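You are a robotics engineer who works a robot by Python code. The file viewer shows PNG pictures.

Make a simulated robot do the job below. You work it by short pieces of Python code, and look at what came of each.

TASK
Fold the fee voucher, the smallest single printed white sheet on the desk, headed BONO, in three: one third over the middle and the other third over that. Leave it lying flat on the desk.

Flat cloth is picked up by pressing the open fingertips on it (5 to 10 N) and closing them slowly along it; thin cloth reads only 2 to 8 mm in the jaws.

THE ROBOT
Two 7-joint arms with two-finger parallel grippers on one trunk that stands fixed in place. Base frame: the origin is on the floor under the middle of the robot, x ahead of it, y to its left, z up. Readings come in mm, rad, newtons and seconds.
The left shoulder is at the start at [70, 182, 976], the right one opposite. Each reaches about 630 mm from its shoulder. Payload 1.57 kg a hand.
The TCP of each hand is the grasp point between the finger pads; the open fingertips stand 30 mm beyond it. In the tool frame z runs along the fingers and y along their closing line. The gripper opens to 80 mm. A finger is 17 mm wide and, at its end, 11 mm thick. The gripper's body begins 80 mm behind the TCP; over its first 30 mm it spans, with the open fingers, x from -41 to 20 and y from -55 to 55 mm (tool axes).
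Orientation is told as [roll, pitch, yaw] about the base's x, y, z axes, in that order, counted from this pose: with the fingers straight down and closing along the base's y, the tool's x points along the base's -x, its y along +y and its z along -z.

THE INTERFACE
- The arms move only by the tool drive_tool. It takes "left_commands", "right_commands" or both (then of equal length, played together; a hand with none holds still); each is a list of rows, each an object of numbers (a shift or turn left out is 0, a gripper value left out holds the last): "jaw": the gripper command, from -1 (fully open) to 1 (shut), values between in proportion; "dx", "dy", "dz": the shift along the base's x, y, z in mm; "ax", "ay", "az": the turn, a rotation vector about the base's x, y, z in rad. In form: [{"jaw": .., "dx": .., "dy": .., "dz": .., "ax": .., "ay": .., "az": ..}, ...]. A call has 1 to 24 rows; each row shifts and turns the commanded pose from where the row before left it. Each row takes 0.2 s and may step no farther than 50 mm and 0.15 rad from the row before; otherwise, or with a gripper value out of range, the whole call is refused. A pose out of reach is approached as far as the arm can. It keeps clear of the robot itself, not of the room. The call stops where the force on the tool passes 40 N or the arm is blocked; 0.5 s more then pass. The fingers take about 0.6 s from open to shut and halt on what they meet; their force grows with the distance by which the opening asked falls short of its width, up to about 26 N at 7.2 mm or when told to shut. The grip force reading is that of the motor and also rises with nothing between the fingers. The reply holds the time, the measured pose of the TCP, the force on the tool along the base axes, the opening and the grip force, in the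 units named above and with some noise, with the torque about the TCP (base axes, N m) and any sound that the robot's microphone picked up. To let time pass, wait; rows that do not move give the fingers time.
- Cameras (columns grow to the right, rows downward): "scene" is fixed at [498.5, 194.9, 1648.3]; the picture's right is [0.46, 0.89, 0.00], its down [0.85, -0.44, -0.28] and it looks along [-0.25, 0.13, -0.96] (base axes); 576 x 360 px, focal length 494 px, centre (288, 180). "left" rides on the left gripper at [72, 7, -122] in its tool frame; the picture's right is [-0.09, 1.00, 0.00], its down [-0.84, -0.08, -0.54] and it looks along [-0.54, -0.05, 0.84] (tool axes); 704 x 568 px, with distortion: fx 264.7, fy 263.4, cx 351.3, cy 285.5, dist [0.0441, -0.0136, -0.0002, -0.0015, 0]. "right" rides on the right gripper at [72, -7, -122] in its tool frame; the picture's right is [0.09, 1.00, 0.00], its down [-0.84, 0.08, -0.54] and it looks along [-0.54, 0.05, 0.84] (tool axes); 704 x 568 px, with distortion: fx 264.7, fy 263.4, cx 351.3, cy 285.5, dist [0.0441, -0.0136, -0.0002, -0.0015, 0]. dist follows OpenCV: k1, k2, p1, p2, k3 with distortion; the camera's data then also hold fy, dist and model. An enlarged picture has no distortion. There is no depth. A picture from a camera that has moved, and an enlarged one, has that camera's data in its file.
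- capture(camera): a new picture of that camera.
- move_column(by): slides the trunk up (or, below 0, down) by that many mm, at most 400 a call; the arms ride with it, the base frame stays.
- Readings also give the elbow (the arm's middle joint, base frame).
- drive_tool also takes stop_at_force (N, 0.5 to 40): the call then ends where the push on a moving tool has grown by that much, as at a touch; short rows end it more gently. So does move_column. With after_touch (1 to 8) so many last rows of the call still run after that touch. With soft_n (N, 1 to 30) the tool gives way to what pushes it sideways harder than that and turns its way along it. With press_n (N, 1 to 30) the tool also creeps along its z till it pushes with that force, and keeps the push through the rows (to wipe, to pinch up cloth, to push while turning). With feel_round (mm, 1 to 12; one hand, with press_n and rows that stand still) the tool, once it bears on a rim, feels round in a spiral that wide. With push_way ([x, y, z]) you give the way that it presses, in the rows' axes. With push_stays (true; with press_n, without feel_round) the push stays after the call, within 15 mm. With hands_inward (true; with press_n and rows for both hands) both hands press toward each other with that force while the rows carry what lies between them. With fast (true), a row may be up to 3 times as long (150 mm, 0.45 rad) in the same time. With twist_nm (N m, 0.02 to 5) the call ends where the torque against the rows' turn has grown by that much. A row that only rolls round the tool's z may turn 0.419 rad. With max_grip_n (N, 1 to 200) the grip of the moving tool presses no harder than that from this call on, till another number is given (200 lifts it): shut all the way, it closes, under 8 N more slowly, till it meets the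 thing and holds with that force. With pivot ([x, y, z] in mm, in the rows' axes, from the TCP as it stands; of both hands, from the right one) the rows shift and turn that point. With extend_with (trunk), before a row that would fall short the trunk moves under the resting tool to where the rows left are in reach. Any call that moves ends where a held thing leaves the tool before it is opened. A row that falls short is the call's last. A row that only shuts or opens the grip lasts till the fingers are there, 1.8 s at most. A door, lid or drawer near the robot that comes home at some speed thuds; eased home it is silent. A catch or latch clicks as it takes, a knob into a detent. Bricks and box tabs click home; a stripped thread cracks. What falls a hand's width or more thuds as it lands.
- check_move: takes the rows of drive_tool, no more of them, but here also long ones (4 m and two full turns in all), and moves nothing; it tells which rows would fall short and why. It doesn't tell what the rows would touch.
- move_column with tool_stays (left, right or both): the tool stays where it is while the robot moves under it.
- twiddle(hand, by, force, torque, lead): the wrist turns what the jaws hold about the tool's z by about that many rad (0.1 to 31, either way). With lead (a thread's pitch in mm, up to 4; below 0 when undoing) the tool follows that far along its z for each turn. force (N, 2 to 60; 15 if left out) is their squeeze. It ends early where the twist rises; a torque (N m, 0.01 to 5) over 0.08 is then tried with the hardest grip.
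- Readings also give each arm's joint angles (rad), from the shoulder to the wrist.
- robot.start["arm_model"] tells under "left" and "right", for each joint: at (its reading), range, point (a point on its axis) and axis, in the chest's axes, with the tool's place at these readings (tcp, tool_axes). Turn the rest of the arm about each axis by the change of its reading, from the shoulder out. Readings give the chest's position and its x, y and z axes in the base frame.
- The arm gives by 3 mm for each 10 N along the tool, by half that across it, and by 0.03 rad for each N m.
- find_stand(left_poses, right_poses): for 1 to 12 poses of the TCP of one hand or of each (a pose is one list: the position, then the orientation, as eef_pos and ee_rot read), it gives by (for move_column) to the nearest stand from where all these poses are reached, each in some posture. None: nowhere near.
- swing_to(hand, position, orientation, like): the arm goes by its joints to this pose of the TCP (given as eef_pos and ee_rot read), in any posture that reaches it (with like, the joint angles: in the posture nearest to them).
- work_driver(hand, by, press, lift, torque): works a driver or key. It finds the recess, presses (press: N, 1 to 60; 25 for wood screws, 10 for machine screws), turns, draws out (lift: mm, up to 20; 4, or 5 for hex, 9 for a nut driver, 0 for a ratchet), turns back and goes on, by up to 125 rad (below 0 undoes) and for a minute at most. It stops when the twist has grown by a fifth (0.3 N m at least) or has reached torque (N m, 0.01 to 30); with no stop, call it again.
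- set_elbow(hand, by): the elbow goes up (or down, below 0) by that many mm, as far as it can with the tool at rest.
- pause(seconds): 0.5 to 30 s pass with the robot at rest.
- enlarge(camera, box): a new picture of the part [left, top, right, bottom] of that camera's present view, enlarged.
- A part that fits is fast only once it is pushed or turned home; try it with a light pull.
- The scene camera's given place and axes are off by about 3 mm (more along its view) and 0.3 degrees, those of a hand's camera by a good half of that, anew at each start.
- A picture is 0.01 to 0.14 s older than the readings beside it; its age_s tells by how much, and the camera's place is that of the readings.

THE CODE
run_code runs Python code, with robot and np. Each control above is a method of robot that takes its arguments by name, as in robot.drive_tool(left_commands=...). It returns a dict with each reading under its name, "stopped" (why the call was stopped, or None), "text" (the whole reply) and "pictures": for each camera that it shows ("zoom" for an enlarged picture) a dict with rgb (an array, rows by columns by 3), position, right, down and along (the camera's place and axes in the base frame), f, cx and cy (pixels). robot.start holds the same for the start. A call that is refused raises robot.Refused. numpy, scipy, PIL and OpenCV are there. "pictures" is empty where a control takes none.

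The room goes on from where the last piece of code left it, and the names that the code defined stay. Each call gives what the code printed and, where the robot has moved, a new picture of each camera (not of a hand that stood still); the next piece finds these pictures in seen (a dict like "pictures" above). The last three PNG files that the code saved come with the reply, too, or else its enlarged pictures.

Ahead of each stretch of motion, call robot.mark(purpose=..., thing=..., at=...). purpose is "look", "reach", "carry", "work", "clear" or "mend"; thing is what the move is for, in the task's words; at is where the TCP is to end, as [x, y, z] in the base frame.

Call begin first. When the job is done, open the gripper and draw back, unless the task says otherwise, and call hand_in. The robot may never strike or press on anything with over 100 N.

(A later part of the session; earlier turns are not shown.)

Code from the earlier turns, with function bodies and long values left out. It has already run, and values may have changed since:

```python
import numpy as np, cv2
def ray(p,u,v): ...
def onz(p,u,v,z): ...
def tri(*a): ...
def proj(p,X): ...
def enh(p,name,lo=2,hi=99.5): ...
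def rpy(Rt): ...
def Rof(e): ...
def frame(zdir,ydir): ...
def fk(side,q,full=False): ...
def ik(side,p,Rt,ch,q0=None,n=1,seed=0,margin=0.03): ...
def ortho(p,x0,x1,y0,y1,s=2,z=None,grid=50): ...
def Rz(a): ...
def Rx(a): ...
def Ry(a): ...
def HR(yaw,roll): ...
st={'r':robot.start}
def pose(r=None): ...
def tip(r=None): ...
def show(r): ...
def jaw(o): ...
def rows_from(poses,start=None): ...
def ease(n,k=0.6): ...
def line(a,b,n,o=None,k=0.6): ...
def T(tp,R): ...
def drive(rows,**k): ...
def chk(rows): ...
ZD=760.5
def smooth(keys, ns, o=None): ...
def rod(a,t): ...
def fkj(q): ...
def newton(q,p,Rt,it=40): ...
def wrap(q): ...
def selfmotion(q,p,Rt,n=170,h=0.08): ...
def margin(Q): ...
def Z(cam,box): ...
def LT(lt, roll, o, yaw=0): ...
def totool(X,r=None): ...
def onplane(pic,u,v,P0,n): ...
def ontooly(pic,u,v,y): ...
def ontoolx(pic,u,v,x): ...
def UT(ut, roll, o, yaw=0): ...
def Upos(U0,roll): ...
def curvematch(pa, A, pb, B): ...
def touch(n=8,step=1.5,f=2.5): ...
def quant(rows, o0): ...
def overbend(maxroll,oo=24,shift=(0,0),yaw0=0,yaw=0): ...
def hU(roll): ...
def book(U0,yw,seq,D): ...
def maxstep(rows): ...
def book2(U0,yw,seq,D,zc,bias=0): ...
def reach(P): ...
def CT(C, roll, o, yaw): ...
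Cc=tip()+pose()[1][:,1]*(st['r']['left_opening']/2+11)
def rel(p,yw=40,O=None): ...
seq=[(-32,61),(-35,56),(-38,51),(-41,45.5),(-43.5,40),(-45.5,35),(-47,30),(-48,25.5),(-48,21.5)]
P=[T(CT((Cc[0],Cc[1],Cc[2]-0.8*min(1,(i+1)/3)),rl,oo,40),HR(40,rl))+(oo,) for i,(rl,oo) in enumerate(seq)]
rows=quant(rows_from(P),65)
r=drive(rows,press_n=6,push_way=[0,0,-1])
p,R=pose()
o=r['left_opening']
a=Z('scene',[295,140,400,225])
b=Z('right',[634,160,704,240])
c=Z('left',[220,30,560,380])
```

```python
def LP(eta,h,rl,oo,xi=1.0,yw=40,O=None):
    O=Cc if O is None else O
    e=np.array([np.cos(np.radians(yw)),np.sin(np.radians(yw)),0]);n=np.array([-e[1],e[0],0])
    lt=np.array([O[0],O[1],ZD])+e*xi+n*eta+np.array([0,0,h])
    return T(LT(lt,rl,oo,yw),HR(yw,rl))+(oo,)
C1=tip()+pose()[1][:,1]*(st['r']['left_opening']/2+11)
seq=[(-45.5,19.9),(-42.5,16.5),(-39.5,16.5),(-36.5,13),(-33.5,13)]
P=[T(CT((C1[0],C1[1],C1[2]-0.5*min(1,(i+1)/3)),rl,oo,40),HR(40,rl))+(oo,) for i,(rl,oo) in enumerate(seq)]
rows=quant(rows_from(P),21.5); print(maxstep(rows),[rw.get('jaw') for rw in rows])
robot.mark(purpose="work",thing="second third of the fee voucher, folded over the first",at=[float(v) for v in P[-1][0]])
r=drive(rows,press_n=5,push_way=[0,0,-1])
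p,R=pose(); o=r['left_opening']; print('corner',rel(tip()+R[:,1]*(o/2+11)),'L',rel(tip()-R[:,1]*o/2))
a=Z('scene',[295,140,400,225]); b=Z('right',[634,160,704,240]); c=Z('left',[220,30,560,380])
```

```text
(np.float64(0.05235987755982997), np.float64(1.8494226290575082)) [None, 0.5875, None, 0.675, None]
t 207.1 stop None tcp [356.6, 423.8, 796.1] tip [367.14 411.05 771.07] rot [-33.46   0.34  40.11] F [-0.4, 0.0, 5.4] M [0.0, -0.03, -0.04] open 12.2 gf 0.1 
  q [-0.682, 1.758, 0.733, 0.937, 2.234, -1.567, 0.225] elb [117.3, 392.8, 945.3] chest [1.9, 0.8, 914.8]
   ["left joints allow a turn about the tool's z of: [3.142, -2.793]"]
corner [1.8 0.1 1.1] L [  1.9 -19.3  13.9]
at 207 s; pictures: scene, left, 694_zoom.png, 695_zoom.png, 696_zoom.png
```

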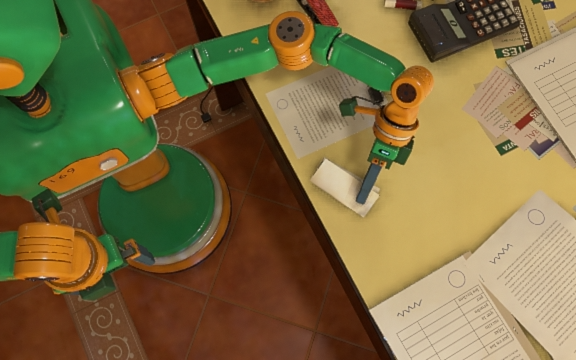

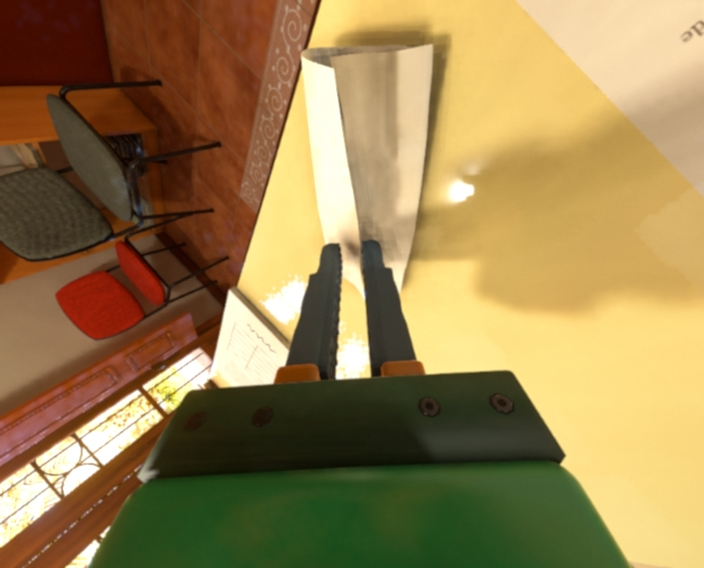

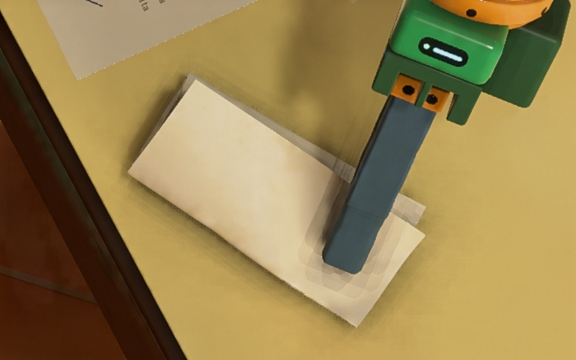

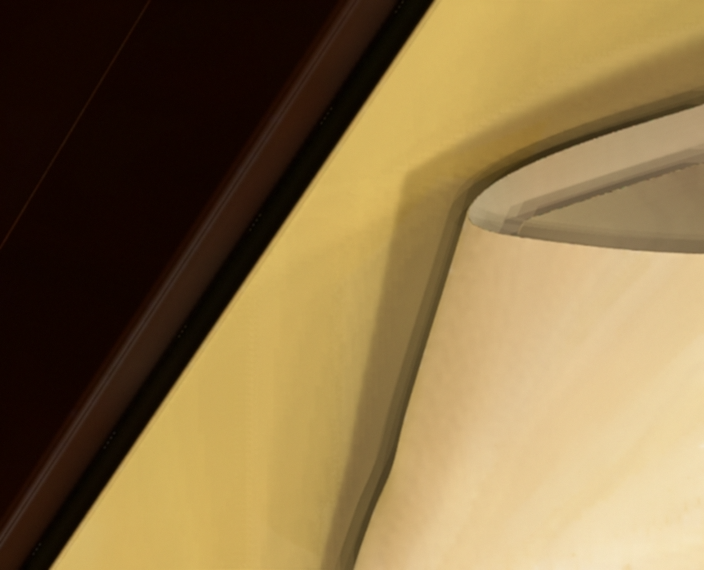

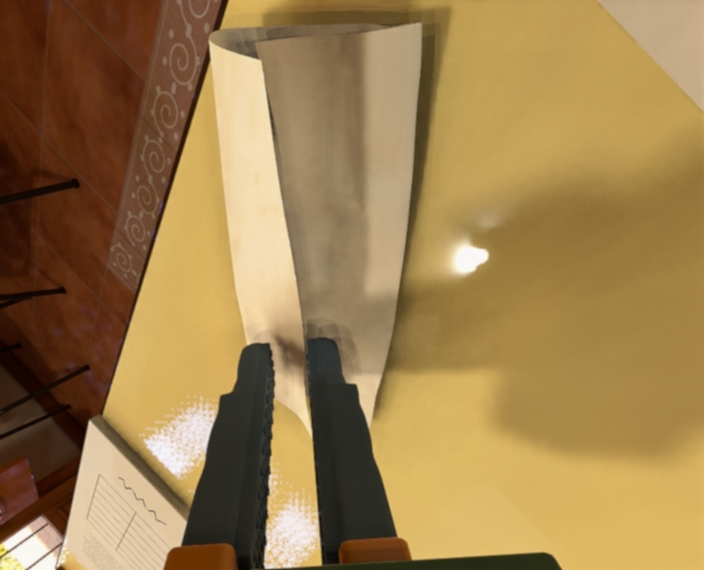

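```python
for nm,v in [('B+top',tri((c,312,445),(a,425,235))),('Bfold+ z',onz(a,356,327,ZD+3)),('B-top',tri((c,262,60),(a,197,79))),
             ('Acr-',tri((c,421,23),(a,190,73))),('Bfold-',tri((b,468,215),(a,128,172))),('Bfold- c',tri((c,209,38),(a,128,172))),('Acr+',onz(a,425,207,ZD+1)),('A-corner',tri((c,258,42),(b,508,222)))]:
    print(nm,v,rel(v))
print([rel(onz(a,u,v,ZD+4)) for u,v in [(356,327),(310,300),(255,268),(200,226),(128,172)]])
```

```text
B+top (array([380.76, 440.46, 781.68]), [np.float64(0.9032714817755061), np.float64(0.9032714817755085)]) [31.2 -0.4 21.2]
Bfold+ z [400.16 399.62 763.5 ] [ 19.8 -44.2   3. ]
B-top (array([282.91, 380.47, 814.33]), [np.float64(0.3774101842792987), np.float64(0.37741018427932793)]) [-82.3  16.5  53.8]
Acr- (array([268.92, 387.88, 775.98]), [np.float64(0.24181618163070778), np.float64(0.24181618163079283)]) [-88.2  31.2  15.5]
Bfold- (array([294.25, 344.05, 769.54]), [np.float64(1.0710042653581637), np.float64(1.071004265358044)]) [-97.  -18.7   9. ]
Bfold- c (array([298.88, 342.02, 781.48]), [np.float64(0.8583977205231366), np.float64(0.8583977205231149)]) [-94.8 -23.2  21. ]
Acr+ [366.98 453.61 761.5 ] [29.1 18.5  1. ]
A-corner (array([294.43, 349.66, 771.22]), [np.float64(0.9411644785896451), np.float64(0.9411644785897287)]) [-93.3 -14.5  10.7]
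[array([ 19.8, -44.4,   4. ]), array([ -2.7, -41. ,   4. ]), array([-29.7, -37. ,   4. ]), array([-58.6, -28.7,   4. ]), array([-96.8, -18.2,   4. ])]
at 207 s; pictures: none, as the robot has not moved
```

```python
seq=[(-19.3,15.5,-29.5,13),(-19.3,16.3,-24.5,16.5),(-19.3,16.3,-19,20),(-19.3,15.8,-13.5,24),(-19.3,14.8,-8.5,28.5),(-19.3,13,-4,33),(-19.2,10.5,-0.5,37.5),(-19,8,2,42),(-19,6,3.5,42),(-19,4.5,4,42)]
P=[LP(e_,h_,rl,oo,xi=1.8) for e_,h_,rl,oo in seq]
rows=quant(rows_from(P),13); print(maxstep(rows),[rw.get('jaw') for rw in rows],reach(P))
robot.mark(purpose="work",thing="second third of the fee voucher, pressed flat",at=[float(v) for v in P[-1][0]])
r=drive(rows)
p,R=pose(); o=r['left_opening']; print('U',rel(tip()+R[:,1]*(o/2)),'L',rel(tip()-R[:,1]*o/2))
a=Z('scene',[295,140,400,225]); b=Z('right',[634,160,704,240]); c=Z('left',[220,30,560,380])
```

```text
(np.float64(0.09599310885968813), np.float64(3.068311143611957)) [None, 0.5875, 0.5, 0.4, 0.2875, 0.17500000000000004, 0.0625, -0.050000000000000044, None, None] True
t 210.0 stop None tcp [357.6, 421.0, 795.0] tip [356.32 422.63 765.07] rot [ 3.95 -0.11 39.76] F [-0.1, 0.2, 1.5] M [-0.04, -0.01, -0.01] open 41.5 gf 0.0 
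  q [-0.731, 2.121, 0.599, 1.096, 1.96, -1.609, 0.565] elb [167.3, 360.0, 994.0] chest [1.4, 1.6, 913.4]
   ["left joints allow a turn about the tool's z of: [3.491, -2.793]"]
U [ 1.1 22.3  6. ] L [  1.  -19.1   3.1]
at 210 s; pictures: scene, left, 700_zoom.png, 701_zoom.png, 702_zoom.png
```

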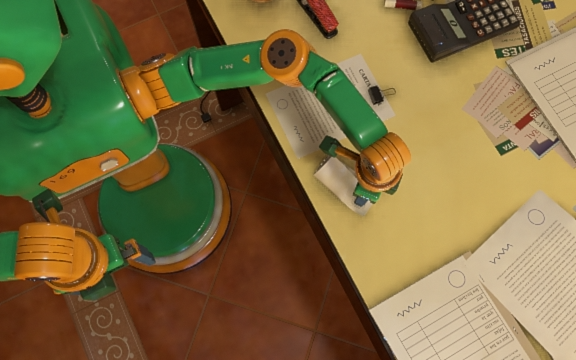

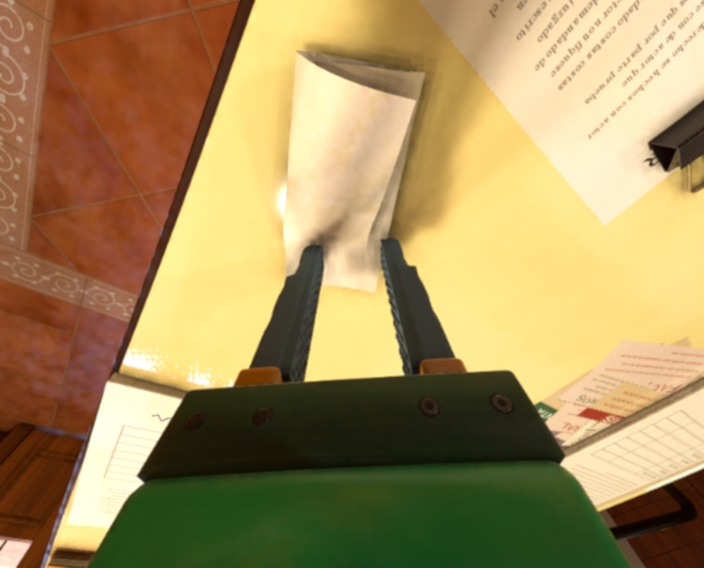

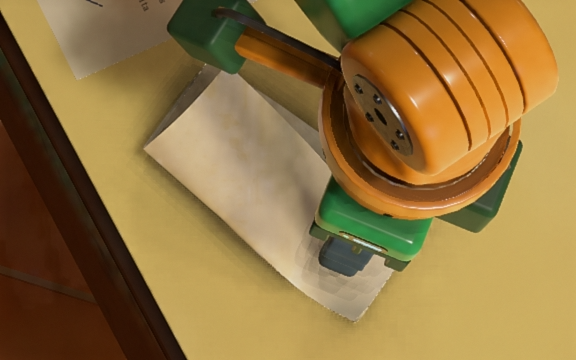

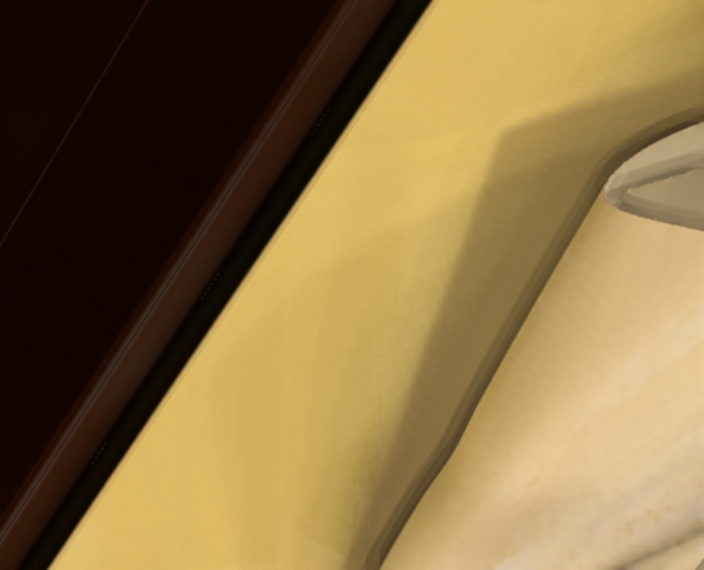

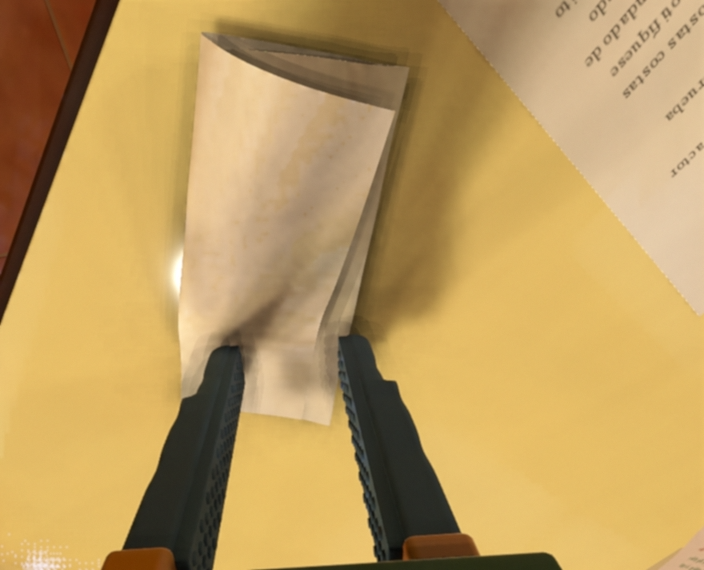

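```python
for nm,v in [('Bfold-',tri((c,202,32),(b,605,192))),('Bfold- a',tri((c,202,32),(a,143,149))),('Bfold+',onz(a,356,322,ZD+2)),('Acr+',onz(c,331,425,ZD+1))]:
    print(nm,v,rel(v))
for z in (5,15,25,35,45): print(z,'Acr-',rel(onz(c,408,67,ZD+z)),'B-top',rel(onz(c,394,111,ZD+z)))
print('Bedge near U',rel(onz(c,318,338,ZD+3)),rel(onz(c,318,338,ZD+8)))
c2=Z('left',[290,200,410,310]); c3=Z('left',[285,35,440,125])
```

```text
Bfold- (array([291.23, 352.46, 777.92]), [np.float64(2.984691520614027), np.float64(2.9846915206141054)]) [-93.9 -10.3  17.4]
Bfold- a (array([293.51, 352.35, 783.34]), [np.float64(1.2145374701175442), np.float64(1.2145374701174598)]) [-92.2 -11.8  22.8]
Bfold+ [398.13 400.94 762.5 ] [ 19.1 -41.9   2. ]
Acr+ [375.56 456.32 761.5 ] [37.4 15.1  1. ]
5 Acr- [-81.7  41.3   5. ] B-top [-72.   37.7   5. ]
15 Acr- [-81.   38.3  15. ] B-top [-71.9  35.   15. ]
25 Acr- [-80.2  35.4  25. ] B-top [-71.8  32.3  25. ]
35 Acr- [-79.5  32.5  35. ] B-top [-71.7  29.6  35. ]
45 Acr- [-78.7  29.5  45. ] B-top [-71.6  26.9  45. ]
Bedge near U [-4.1 11.8  3. ] [-6.3 11.3  8. ]
at 210 s; pictures: 704_zoom.png, 705_zoom.png
```

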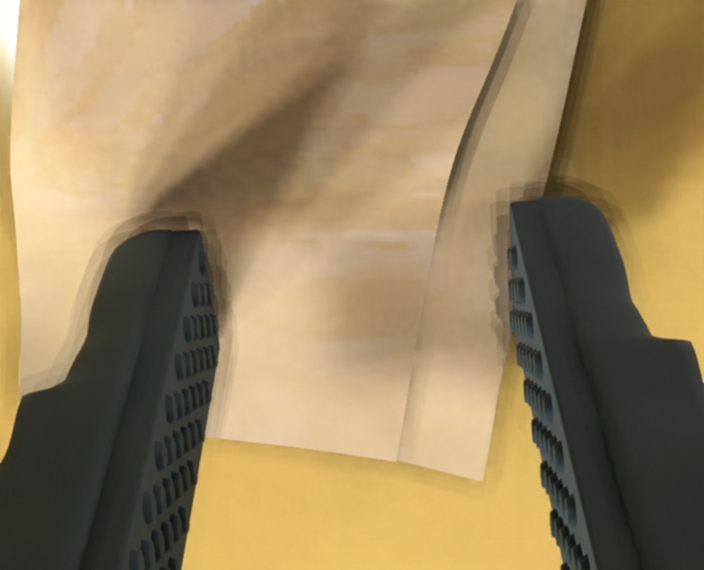

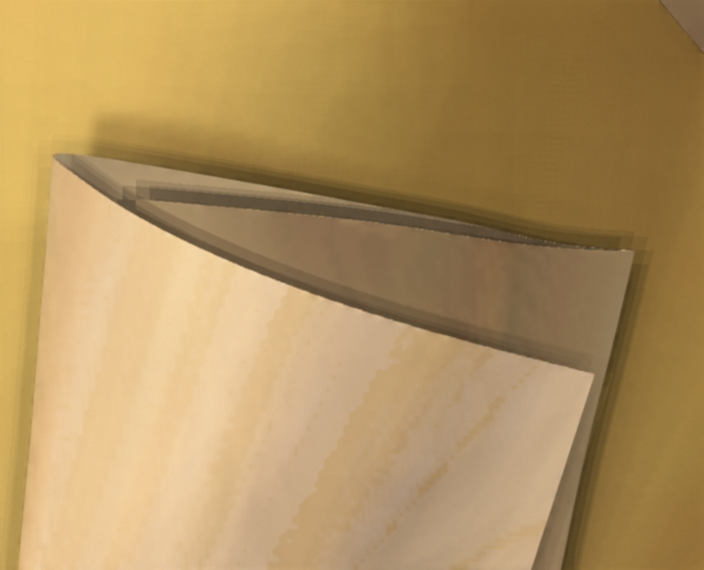

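```python
t0=tip(); n40=np.array([-np.sin(np.radians(40)),np.cos(np.radians(40)),0]); up=np.array([0,0,1.])
keys=[(t0,39.8,4,42),(t0+up*12-n40*3,39.8,3,42),(t0+up*36-n40*7,43,1,42),
      (np.array([368,409,818]),72,0,26),(np.array([378,396,806]),116,0,0)]
P=smooth(keys,[3,3,5,7])
rows=quant(rows_from(P),42); print(maxstep(rows),reach(P))
robot.mark(purpose="reach",thing="second crease of the fee voucher",at=[float(v) for v in P[-1][0]])
r=drive(rows)
a=Z('scene',[295,140,400,225]); b=Z('right',[634,160,704,240]); c=Z('left',[250,100,560,350])
```

```text
(np.float64(0.14571844532979156), np.float64(9.33342213306807)) True
t 214.1 stop None tcp [379.2, 395.2, 835.8] tip [379.13 395.13 805.8 ] rot [  0.17   0.06 116.02] F [0.6, 0.3, -0.3] M [-0.01, 0.01, -0.01] open 0.1 gf 20.4 
  q [-0.707, 2.288, 0.538, 0.93, 2.168, -1.658, 1.841] elb [180.7, 338.7, 1017.7] chest [1.6, 1.5, 913.4]
   ["left joints allow a turn about the tool's z of: [4.887, -1.222]"]
at 214 s; pictures: scene, left, 708_zoom.png, 709_zoom.png, 710_zoom.png
```

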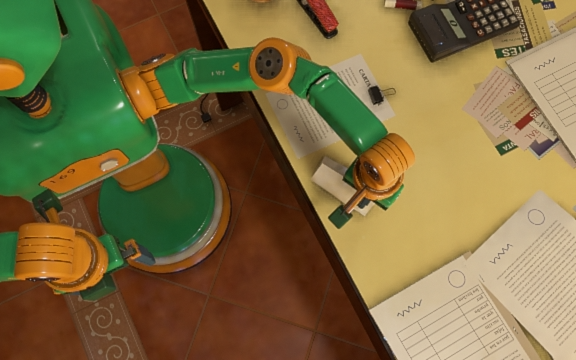

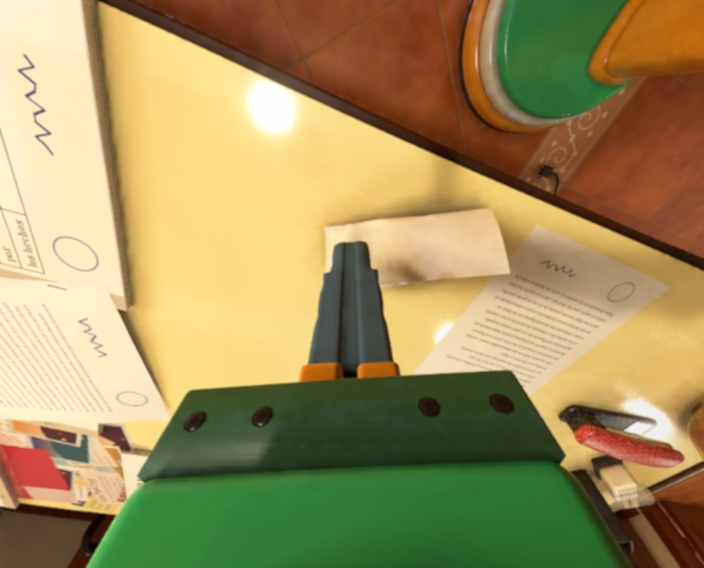

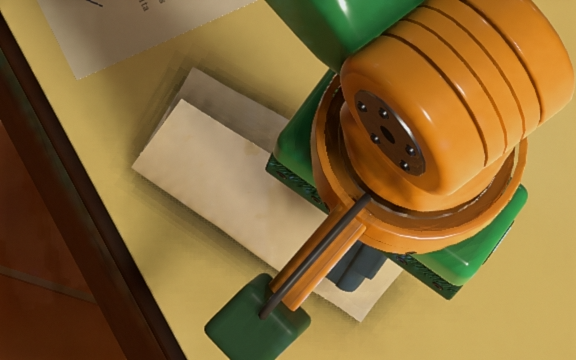

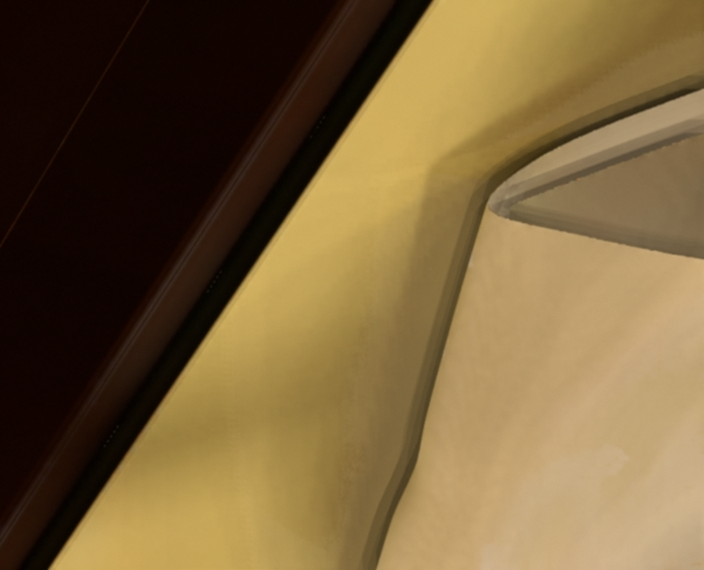

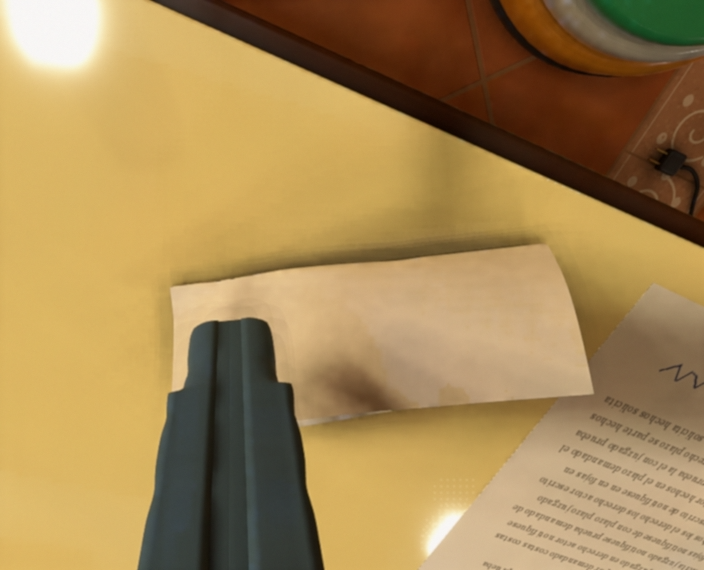

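```python
F1=tri((c,171,287),(a,361,322)); F2=tri((c,546,244),(a,132,168)); F3=tri((c,546,244),(b,488,205))
print(F1,F2,F3, 'Btop-',tri((c,593,394),(a,182,98)),'Acr-',onz(a,192,67,ZD+5))
for z in (2,6):
    pts=np.array([onz(c,u,v,ZD+z) for u,v in [(171,287),(225,280),(280,269),(340,264),(400,260),(470,250),(546,244)]]);print(z,np.round(pts,1))
    pts=np.array([onz(a,u,v,ZD+z) for u,v in [(361,322),(315,292),(250,254),(190,211),(132,168)]]);print(z,np.round(pts,1))
print('Btop mid',[tri((c,u,v),(a,u2,v2)) for u,v,u2,v2 in [(593,394,182,98)]])
c2=Z('left',[310,200,520,300])
```

```text
(array([397.31, 405.29, 754.6 ]), [np.float64(0.972860615512454), np.float64(0.9728606155123977)]) (array([296.08, 344.97, 776.34]), [np.float64(0.12404280976032833), np.float64(0.1240428097603088)]) (array([292.57, 345.76, 771.08]), [np.float64(0.33767184522445987), np.float64(0.3376718452244862)]) Btop- (array([290.66, 368.4 , 825.52]), [np.float64(0.2599855541893762), np.float64(0.25998555418933916)]) Acr- [264.21 392.51 765.5 ]
2 [[396.8 402.8 762.5]
 [380.7 394.2 762.5]
 [365.  384.3 762.5]
 [347.2 375.8 762.5]
 [329.4 367.7 762.5]
 [309.8 356.7 762.5]
 [287.8 346.4 762.5]]
2 [[399.1 402.9 762.5]
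 [378.5 391.7 762.5]
 [350.8 374.8 762.5]
 [321.7 360.7 762.5]
 [292.8 347.3 762.5]]
6 [[396.9 401.3 766.5]
 [381.2 392.8 766.5]
 [365.8 383.1 766.5]
 [348.4 374.8 766.5]
 [330.9 366.9 766.5]
 [311.7 356.1 766.5]
 [290.2 346.  766.5]]
6 [[399.6 401.9 766.5]
 [379.1 390.8 766.5]
 [351.5 374.  766.5]
 [322.6 360.  766.5]
 [293.7 346.6 766.5]]
Btop mid [(array([290.66, 368.4 , 825.52]), [np.float64(0.2599855541893762), np.float64(0.25998555418933916)])]
at 214 s; pictures: 712_zoom.png
```

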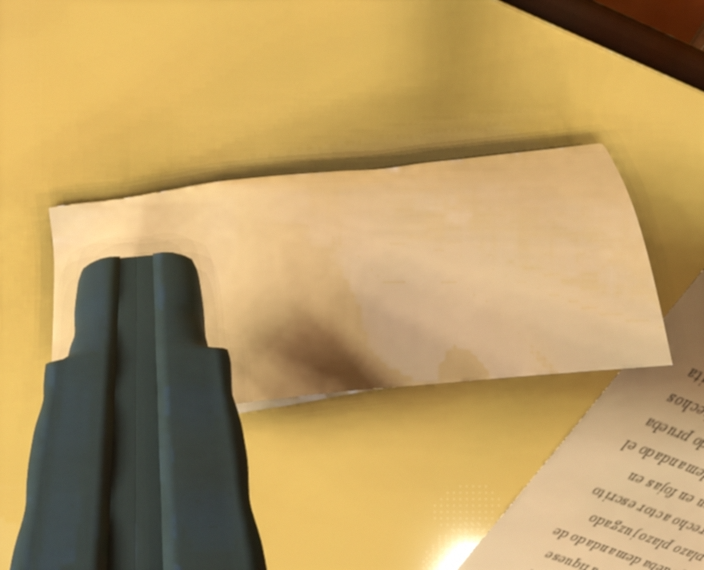

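```python
th=28.3; e=np.array([np.cos(np.radians(th)),np.sin(np.radians(th)),0]); n=np.array([-e[1],e[0],0]); F0=np.array([397.5,402.8,0])
def FP(s,d,z): return F0-e*s+n*d+np.array([0,0,z])
def sd(p):
    p=p[0] if isinstance(p,tuple) else p
    return np.round([-(p-F0)@e,(p-F0)@n,p[2]-ZD],1)
yw=th+90
keys=[(tip(),116,0.17,0),(FP(20,2,780),yw,0.4,0),(FP(20,2.5,771),yw,0.4,0),(FP(20,4.5,766),yw,0.4,0)]
P=[(p,R,None) for p,R,o in smooth(keys,[4,2,2])]
robot.mark(purpose="work",thing="second crease of the fee voucher, pressed flat",at=[float(v) for v in FP(20,5,791)])
r=drive(rows_from(P))
r=drive([dict(dx=float(n[0]*.2),dy=float(n[1]*.2),dz=-1.2)]*7,stop_at_force=5)
print(sd(tip()))
a=Z('scene',[295,140,400,225]); b=Z('right',[634,160,704,240]); c=Z('left',[290,150,640,400])
```

```text
t 216.2 stop None tcp [376.2, 398.0, 796.1] tip [376.03 397.81 766.1 ] rot [  0.46   0.17 118.32] F [0.5, 0.8, -0.6] M [0.02, -0.01, 0.01] open 0.1 gf 20.9 
  q [-0.74, 2.215, 0.508, 1.052, 2.14, -1.532, 1.922] elb [180.0, 351.6, 1001.5] chest [1.6, 1.5, 913.4]
   ["left joints allow a turn about the tool's z of: [4.887, -1.396]"]
t 218.0 stop stopped in row 7 (left hand): the force on the tool changed by as much as was asked; the commanded pose now lies on the row's line, as far along as the tool got tcp [376.5, 398.7, 790.9] tip [376.3  398.49 760.9 ] rot [  0.52   0.17 118.32] F [-1.6, -0.5, 2.1] M [0.02, 0.01, -0.02] open 0.1 gf 20.5 
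  q [-0.749, 2.208, 0.506, 1.059, 2.136, -1.52, 1.922] elb [178.6, 349.5, 1002.6] chest [1.2, 1.3, 913.4]
   ["left joints allow a turn about the tool's z of: [4.887, -1.396]", "stopped in row 7 (left hand): the force on the tool changed by as much as was asked; the commanded pose now lies on the row's line, as far along as the tool got"]
[20.7  6.3  0.4]
at 218 s; pictures: scene, left, 715_zoom.png, 716_zoom.png, 717_zoom.png
```

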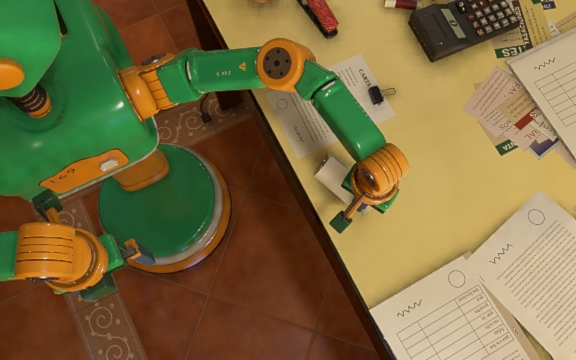

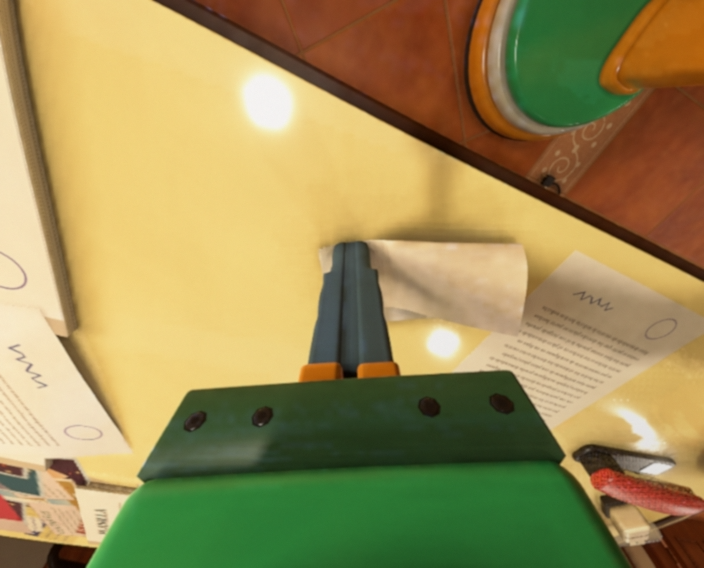

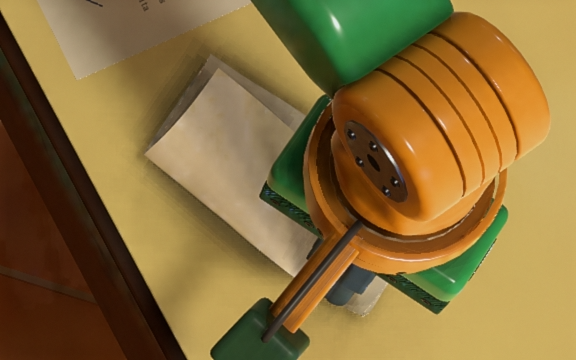

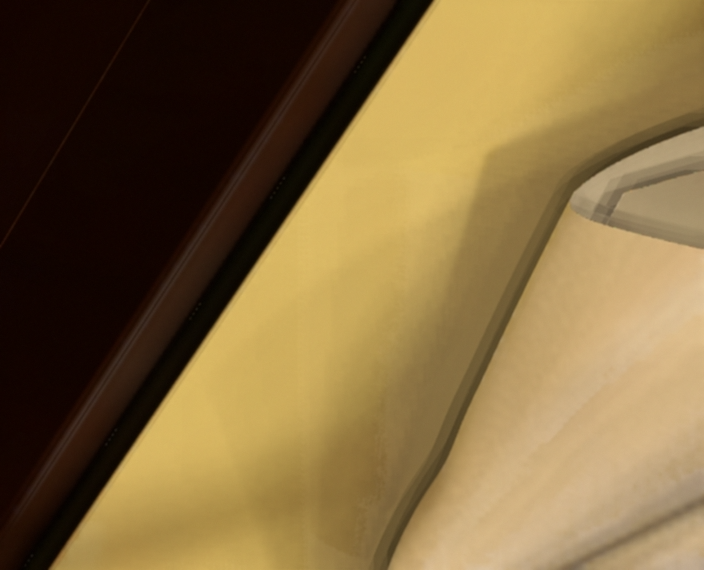

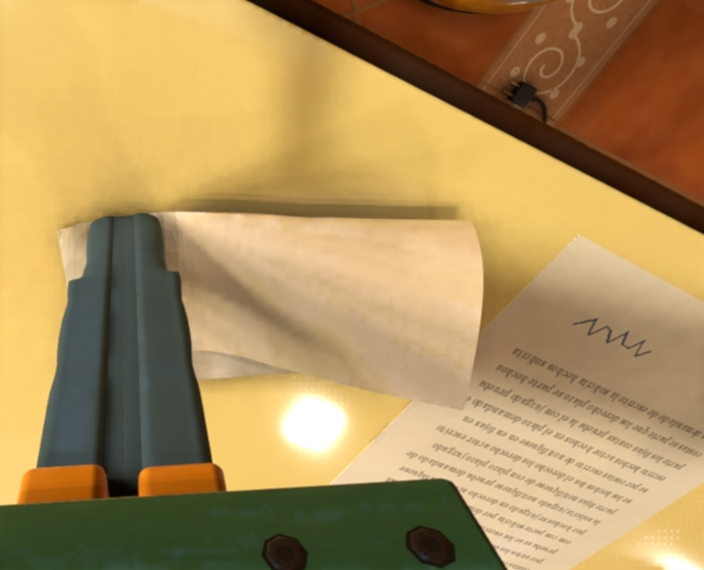

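```python
print('fold- ',sd(tri((c,471,222),(a,145,153))),sd(tri((c,471,222),(b,570,203))),sd(tri((a,145,153),(b,570,203))))
print('Btop-',sd(tri((c,465,408),(a,219,68))),'Acr-',sd(onz(a,210,53,ZD+5)),sd(onz(a,210,53,ZD+20)),'fold+',sd(tri((c,58,230),(a,362,318))),sd(onz(c,58,230,ZD+3)))
for z in (2,8,14):
    print(z,[list(sd(onz(c,u,v,ZD+z))[:2]) for u,v in [(58,230),(88,222),(160,212),(230,213),(300,217),(380,219),(471,222)]])
print([list(sd(onz(a,u,v,ZD+8))[:2]) for u,v in [(362,318),(290,275),(240,237),(190,195),(145,153)]])
print('A crease seen',[list(sd(onz(c,u,v,ZD+2))[:2]) for u,v in [(200,379),(285,372)]])
```

```text
fold-  [116.3   5.9  13.9] [117.5   6.6  13.4] [116.8   7.3  13.2]
Btop- [108.   46.5  44.4] Acr- [119.3  64.2   5. ] [117.3  59.1  20. ] fold+ [-0.4  1.4  2.2] [0.2 1.5 3. ]
2 [[np.float64(-0.0), np.float64(2.0)], [np.float64(9.3), np.float64(0.2)], [np.float64(31.0), np.float64(-0.9)], [np.float64(51.7), np.float64(1.4)], [np.float64(72.6), np.float64(4.7)], [np.float64(96.7), np.float64(7.7)], [np.float64(124.3), np.float64(11.3)]]
8 [[np.float64(1.0), np.float64(-0.7)], [np.float64(10.0), np.float64(-2.4)], [np.float64(30.8), np.float64(-3.5)], [np.float64(50.7), np.float64(-1.3)], [np.float64(70.8), np.float64(1.9)], [np.float64(93.8), np.float64(4.8)], [np.float64(120.3), np.float64(8.2)]]
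14 [[np.float64(2.0), np.float64(-3.4)], [np.float64(10.6), np.float64(-5.0)], [np.float64(30.6), np.float64(-6.0)], [np.float64(49.6), np.float64(-3.9)], [np.float64(68.9), np.float64(-0.9)], [np.float64(91.0), np.float64(1.8)], [np.float64(116.4), np.float64(5.2)]]
[[np.float64(-0.8), np.float64(-0.6)], [np.float64(34.8), np.float64(-2.1)], [np.float64(61.8), np.float64(-0.2)], [np.float64(90.1), np.float64(3.3)], [np.float64(116.9), np.float64(8.1)]]
A crease seen [[np.float64(41.7), np.float64(64.9)], [np.float64(72.1), np.float64(64.7)]]
at 218 s; pictures: none, as the robot has not moved
```

```python
p0,R0_=pose()
os_=[0,4,8,13,19,25,32,39,46,53,60,66,71,76,80,80]
P=[(p0-e*(oo/2)+np.array([0,0,-0.8]),R0_,oo) for oo in os_]
rows=quant(rows_from(P),0)
robot.mark(purpose="work",thing="second crease of the fee voucher, ironed along its length",at=[float(v) for v in P[-1][0]])
r=drive(rows,press_n=11)
p,R=pose(); o=r['left_opening']; print('U',sd(tip()+R[:,1]*(o/2)),'L',sd(tip()-R[:,1]*o/2))
a=Z('scene',[295,140,400,225]); b=Z('right',[634,160,704,240]); c=Z('left',[230,170,510,390])
```

```text
t 221.4 stop None tcp [343.4, 379.0, 792.5] tip [343.4 379.  762.5] rot [  0.     0.   118.26] F [2.6, 1.4, 11.5] M [0.02, -0.03, 0.01] open 78.8 gf 0.0 
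  q [-0.471, 2.051, 0.408, 1.435, 2.009, -1.52, 2.126] elb [138.4, 372.5, 998.8] chest [2.3, 1.1, 913.6]
   ["left joints allow a turn about the tool's z of: [5.061, -1.222]"]
U [98.3  4.7  2. ] L [19.5  4.7  2. ]
at 221 s; pictures: scene, left, 720_zoom.png, 721_zoom.png, 722_zoom.png
```

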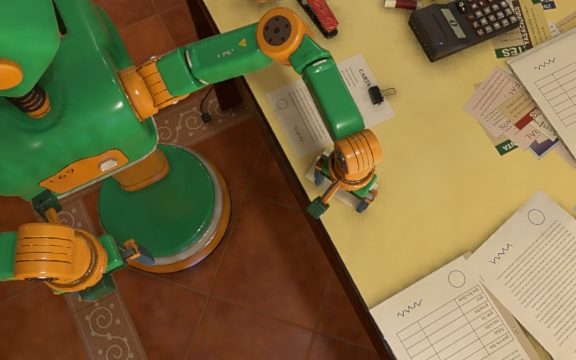

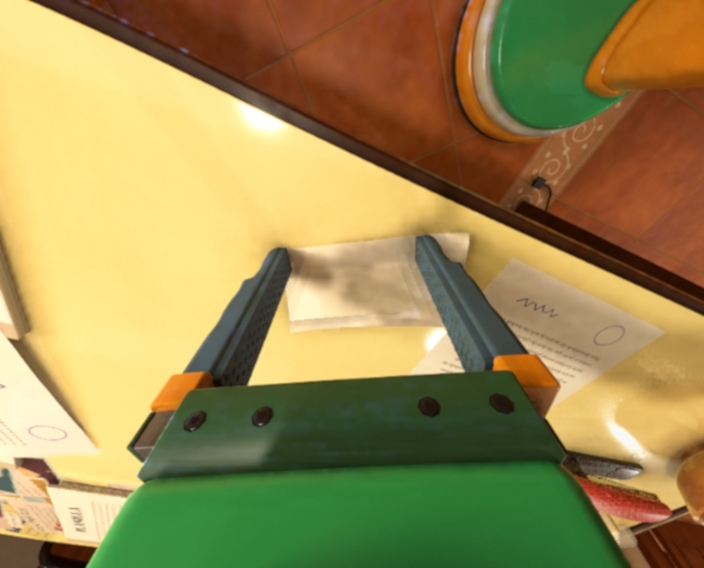

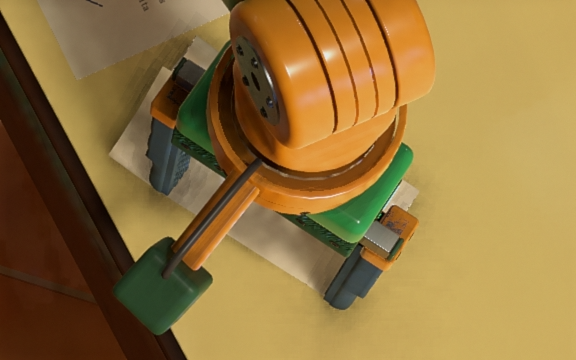

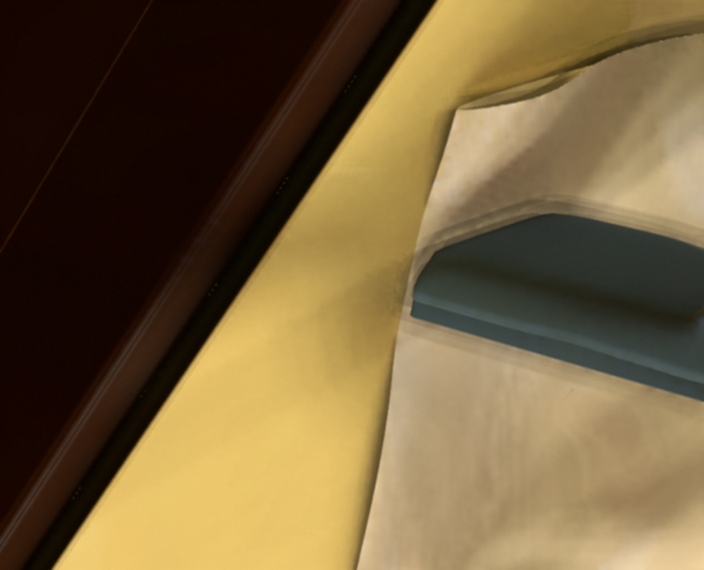

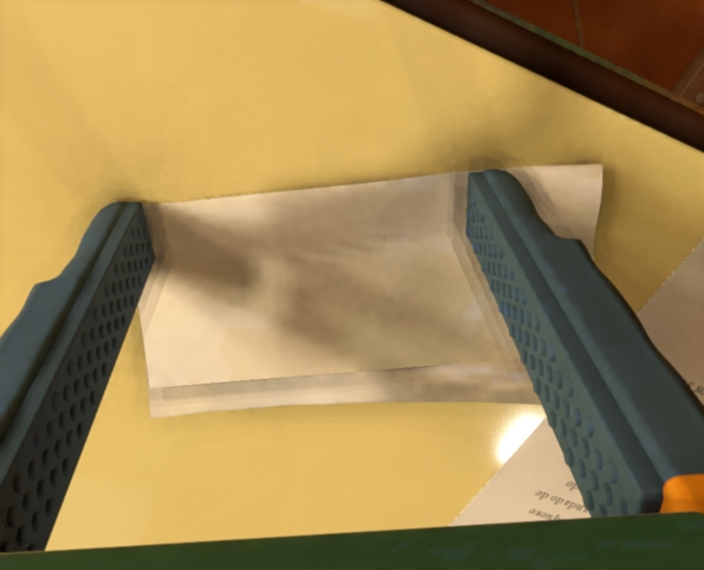

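```python
print('fold- ',sd(tri((c,602,164),(a,109,153))),sd(tri((c,602,164),(b,457,109))),sd(tri((a,109,153),(b,457,109))))
for z in (2,10,20): print(z,'Acr-',sd(onz(a,196,37,ZD+z)),np.round(onz(a,196,37,ZD+z)),'Btop-',sd(onz(a,166,67,ZD+z)),'Acr+',sd(onz(c,151,417,ZD+z)),'Btop+',sd(onz(c,149,388,ZD+z)))
print('Acr+',sd(tri((c,151,417),(a,418,190))))
print('fold',[sd(onz(c,u,v,ZD+1.5)).tolist() for u,v in [(145,204),(250,195),(360,184),(465,172),(602,164)]])
print('A crease',[sd(onz(c,u,v,ZD+2)).tolist() for u,v in [(151,417),(260,406),(400,401),(530,403)]])
print('B end',[sd(onz(c,u,v,ZD+2)).tolist() for u,v in [(149,388),(260,378),(400,368),(490,362)]])
print('CARTA edge',[np.round(onz(a,u,v,ZD),1) for u,v in [(78,79),(150,48),(225,14)]])
b2=Z('right',[660,140,704,200]); a2=Z('scene',[305,140,355,185])
```

```text
fold-  [131.4  -0.    1.1] [131.9  -0.8   2.2] [131.    1.2   1. ]
2 Acr- [129.   68.1   2. ] [252. 402. 762.] Btop- [132.2  48.5   2. ] Acr+ [ 7.9 67.5  2. ] Btop+ [ 9.8 56.3  2. ]
10 Acr- [127.9  65.3  10. ] [254. 400. 770.] Btop- [131.1  45.9  10. ] Acr+ [11.1 60.4 10. ] Btop+ [12.8 49.8 10. ]
20 Acr- [126.5  61.8  20. ] [257. 397. 780.] Btop- [129.6  42.7  20. ] Acr+ [15.  51.5 20. ] Btop+ [16.6 41.6 20. ]
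Acr+ [ 9.8 62.1  7.6]
fold [[21.4, -1.2, 1.5], [47.4, -1.2, 1.5], [74.3, -1.5, 1.5], [99.4, -2.3, 1.5], [131.7, -1.3, 1.5]]
A crease [[7.9, 67.5, 2.0], [41.2, 66.2, 2.0], [82.7, 68.1, 2.0], [121.0, 72.4, 2.0]]
B end [[9.8, 56.3, 2.0], [42.5, 55.6, 2.0], [82.9, 55.6, 2.0], [108.4, 55.8, 2.0]]
CARTA edge [array([244.6, 345.6, 760.5]), array([246.3, 381.1, 760.5]), array([247.3, 418.9, 760.5])]
at 221 s; pictures: 724_zoom.png, 725_zoom.png
```

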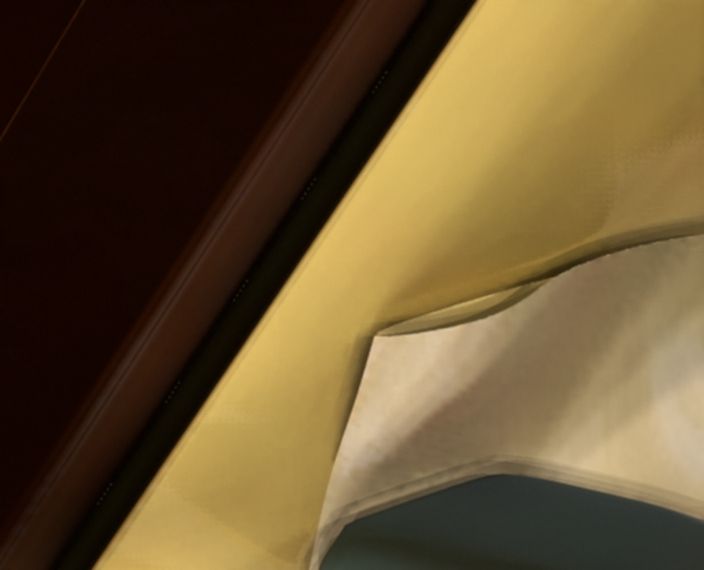

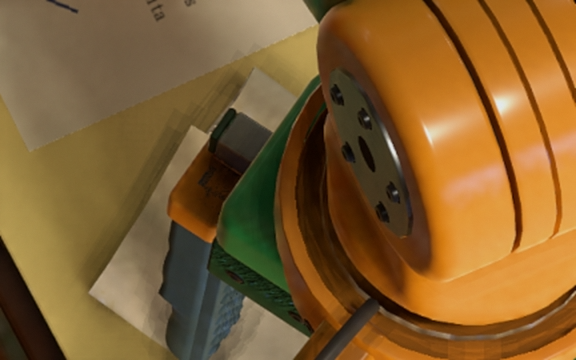

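```python
p0,R0_=pose(); sh=np.array([20,9,0.])
P=[(p0+sh*t+np.array([0,0,-0.3]),R0_,None) for t in ease(5)]
robot.mark(purpose="carry",thing="folded fee voucher, slid clear of the letter",at=[float(v) for v in P[-1][0]])
r=drive(rows_from(P),press_n=8)
mv=pose()[0]-p0; mv[2]=0; print(mv); F0=F0+mv
t0=tip()
keys=[(t0,yw,0,80),(t0+up*14-n*3,yw,0,80),(FP(80,0,790),yw,0,56),(FP(118,2,792),yw,0,0)]
P=smooth(keys,[3,3,6])
rows=quant(rows_from(P),80); print(maxstep(rows))
robot.mark(purpose="reach",thing="far end of the second crease of the fee voucher",at=[float(v) for v in P[-1][0]])
r=drive(rows)
a=Z('scene',[295,140,400,225]); b=Z('right',[634,150,704,240]); c=Z('left',[170,170,420,370])
```

```text
t 222.9 stop None tcp [360.7, 387.2, 790.7] tip [360.7  387.13 760.7 ] rot [  0.06   0.11 118.32] F [-1.9, -1.2, 8.3] M [0.05, -0.08, 0.01] open 78.8 gf 0.1 
  q [-0.614, 2.135, 0.457, 1.26, 2.075, -1.501, 2.032] elb [158.3, 361.3, 1004.1] chest [1.3, 1.0, 913.7]
   ["left joints allow a turn about the tool's z of: [5.061, -1.222]"]
[17.3  8.2  0. ]
(np.float64(0.0022528528758149367), np.float64(10.49432442159326))
t 225.7 stop None tcp [310.6, 357.7, 820.1] tip [310.34 357.73 790.1 ] rot [  0.4   -0.29 118.2 ] F [-0.5, -0.2, 0.9] M [0.0, -0.01, -0.02] open 0.0 gf 20.6 
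  q [-0.211, 1.991, 0.36, 1.642, 1.991, -1.667, 2.276] elb [109.2, 376.6, 1005.7] chest [2.0, 2.0, 913.5]
   ["left joints allow a turn about the tool's z of: [5.236, -1.047]"]
at 226 s; pictures: scene, left, 728_zoom.png, 729_zoom.png, 730_zoom.png
```

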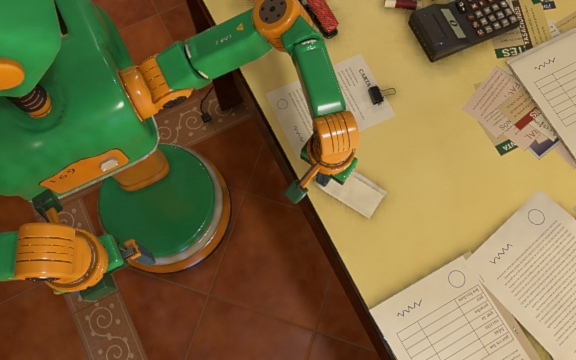

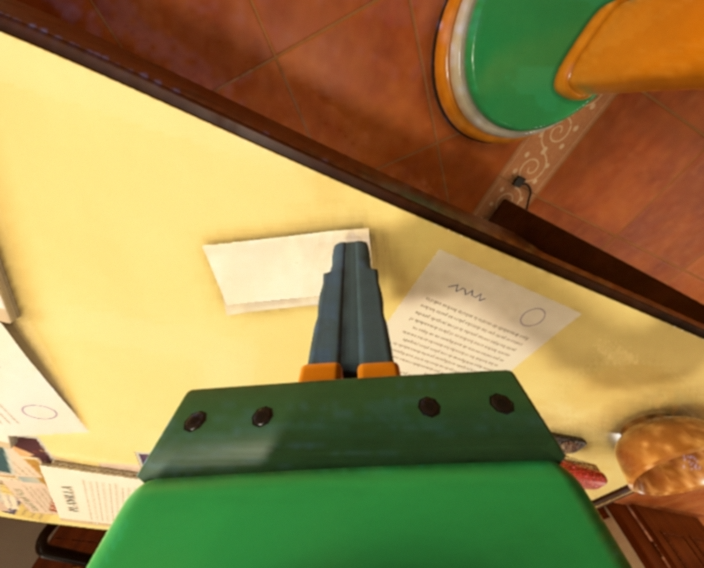

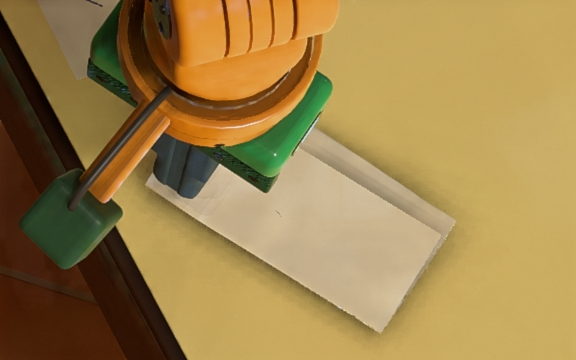

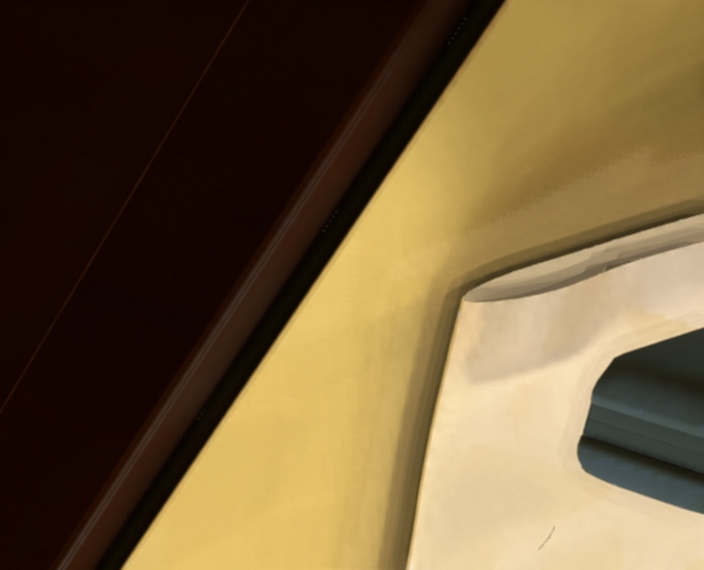

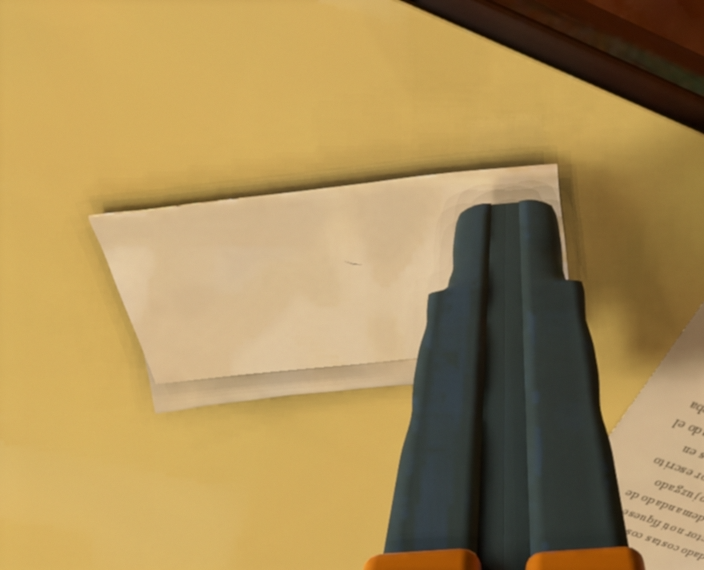

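```python
for nm,v in [('fold+',tri((c,89,215),(a,380,333))),('Btop+',tri((c,156,383),(a,443,235))),('Acr+',tri((c,156,412),(a,455,221))),('fold-',tri((c,556,164),(a,145,183))),('fold- b',tri((c,556,164),(b,464,297))),('mark',tri((c,352,263),(a,279,214))),('mark b',tri((c,352,263),(b,547,537)))]:
    print(nm,sd(v),np.round(v[0],1),round(v[1][0],2))
c2=Z('left',[265,235,325,290]); a2=Z('scene',[345,175,390,222]); b2=Z('right',[664,180,704,260])
```

```text
fold+ [8.5 1.7 0.9] [406.5 408.5 761.4] 0.61
Btop+ [ 9.3 53.3  4.9] [381.4 453.5 765.4] 0.85
Acr+ [ 8.4 60.3  9.5] [378.8 460.1 770. ] 1.01
fold- [129.5  -0.3   1.5] [301.  349.3 762. ] 0.41
fold- b [130.   -2.3   9. ] [301.4 347.4 769.5] 0.8
mark [73.3 21.5  2.1] [340.1 395.2 762.6] 0.76
mark b [76.6 17.6 12. ] [339.  390.1 772.5] 0.48
at 226 s; pictures: 732_zoom.png, 733_zoom.png, 734_zoom.png
```

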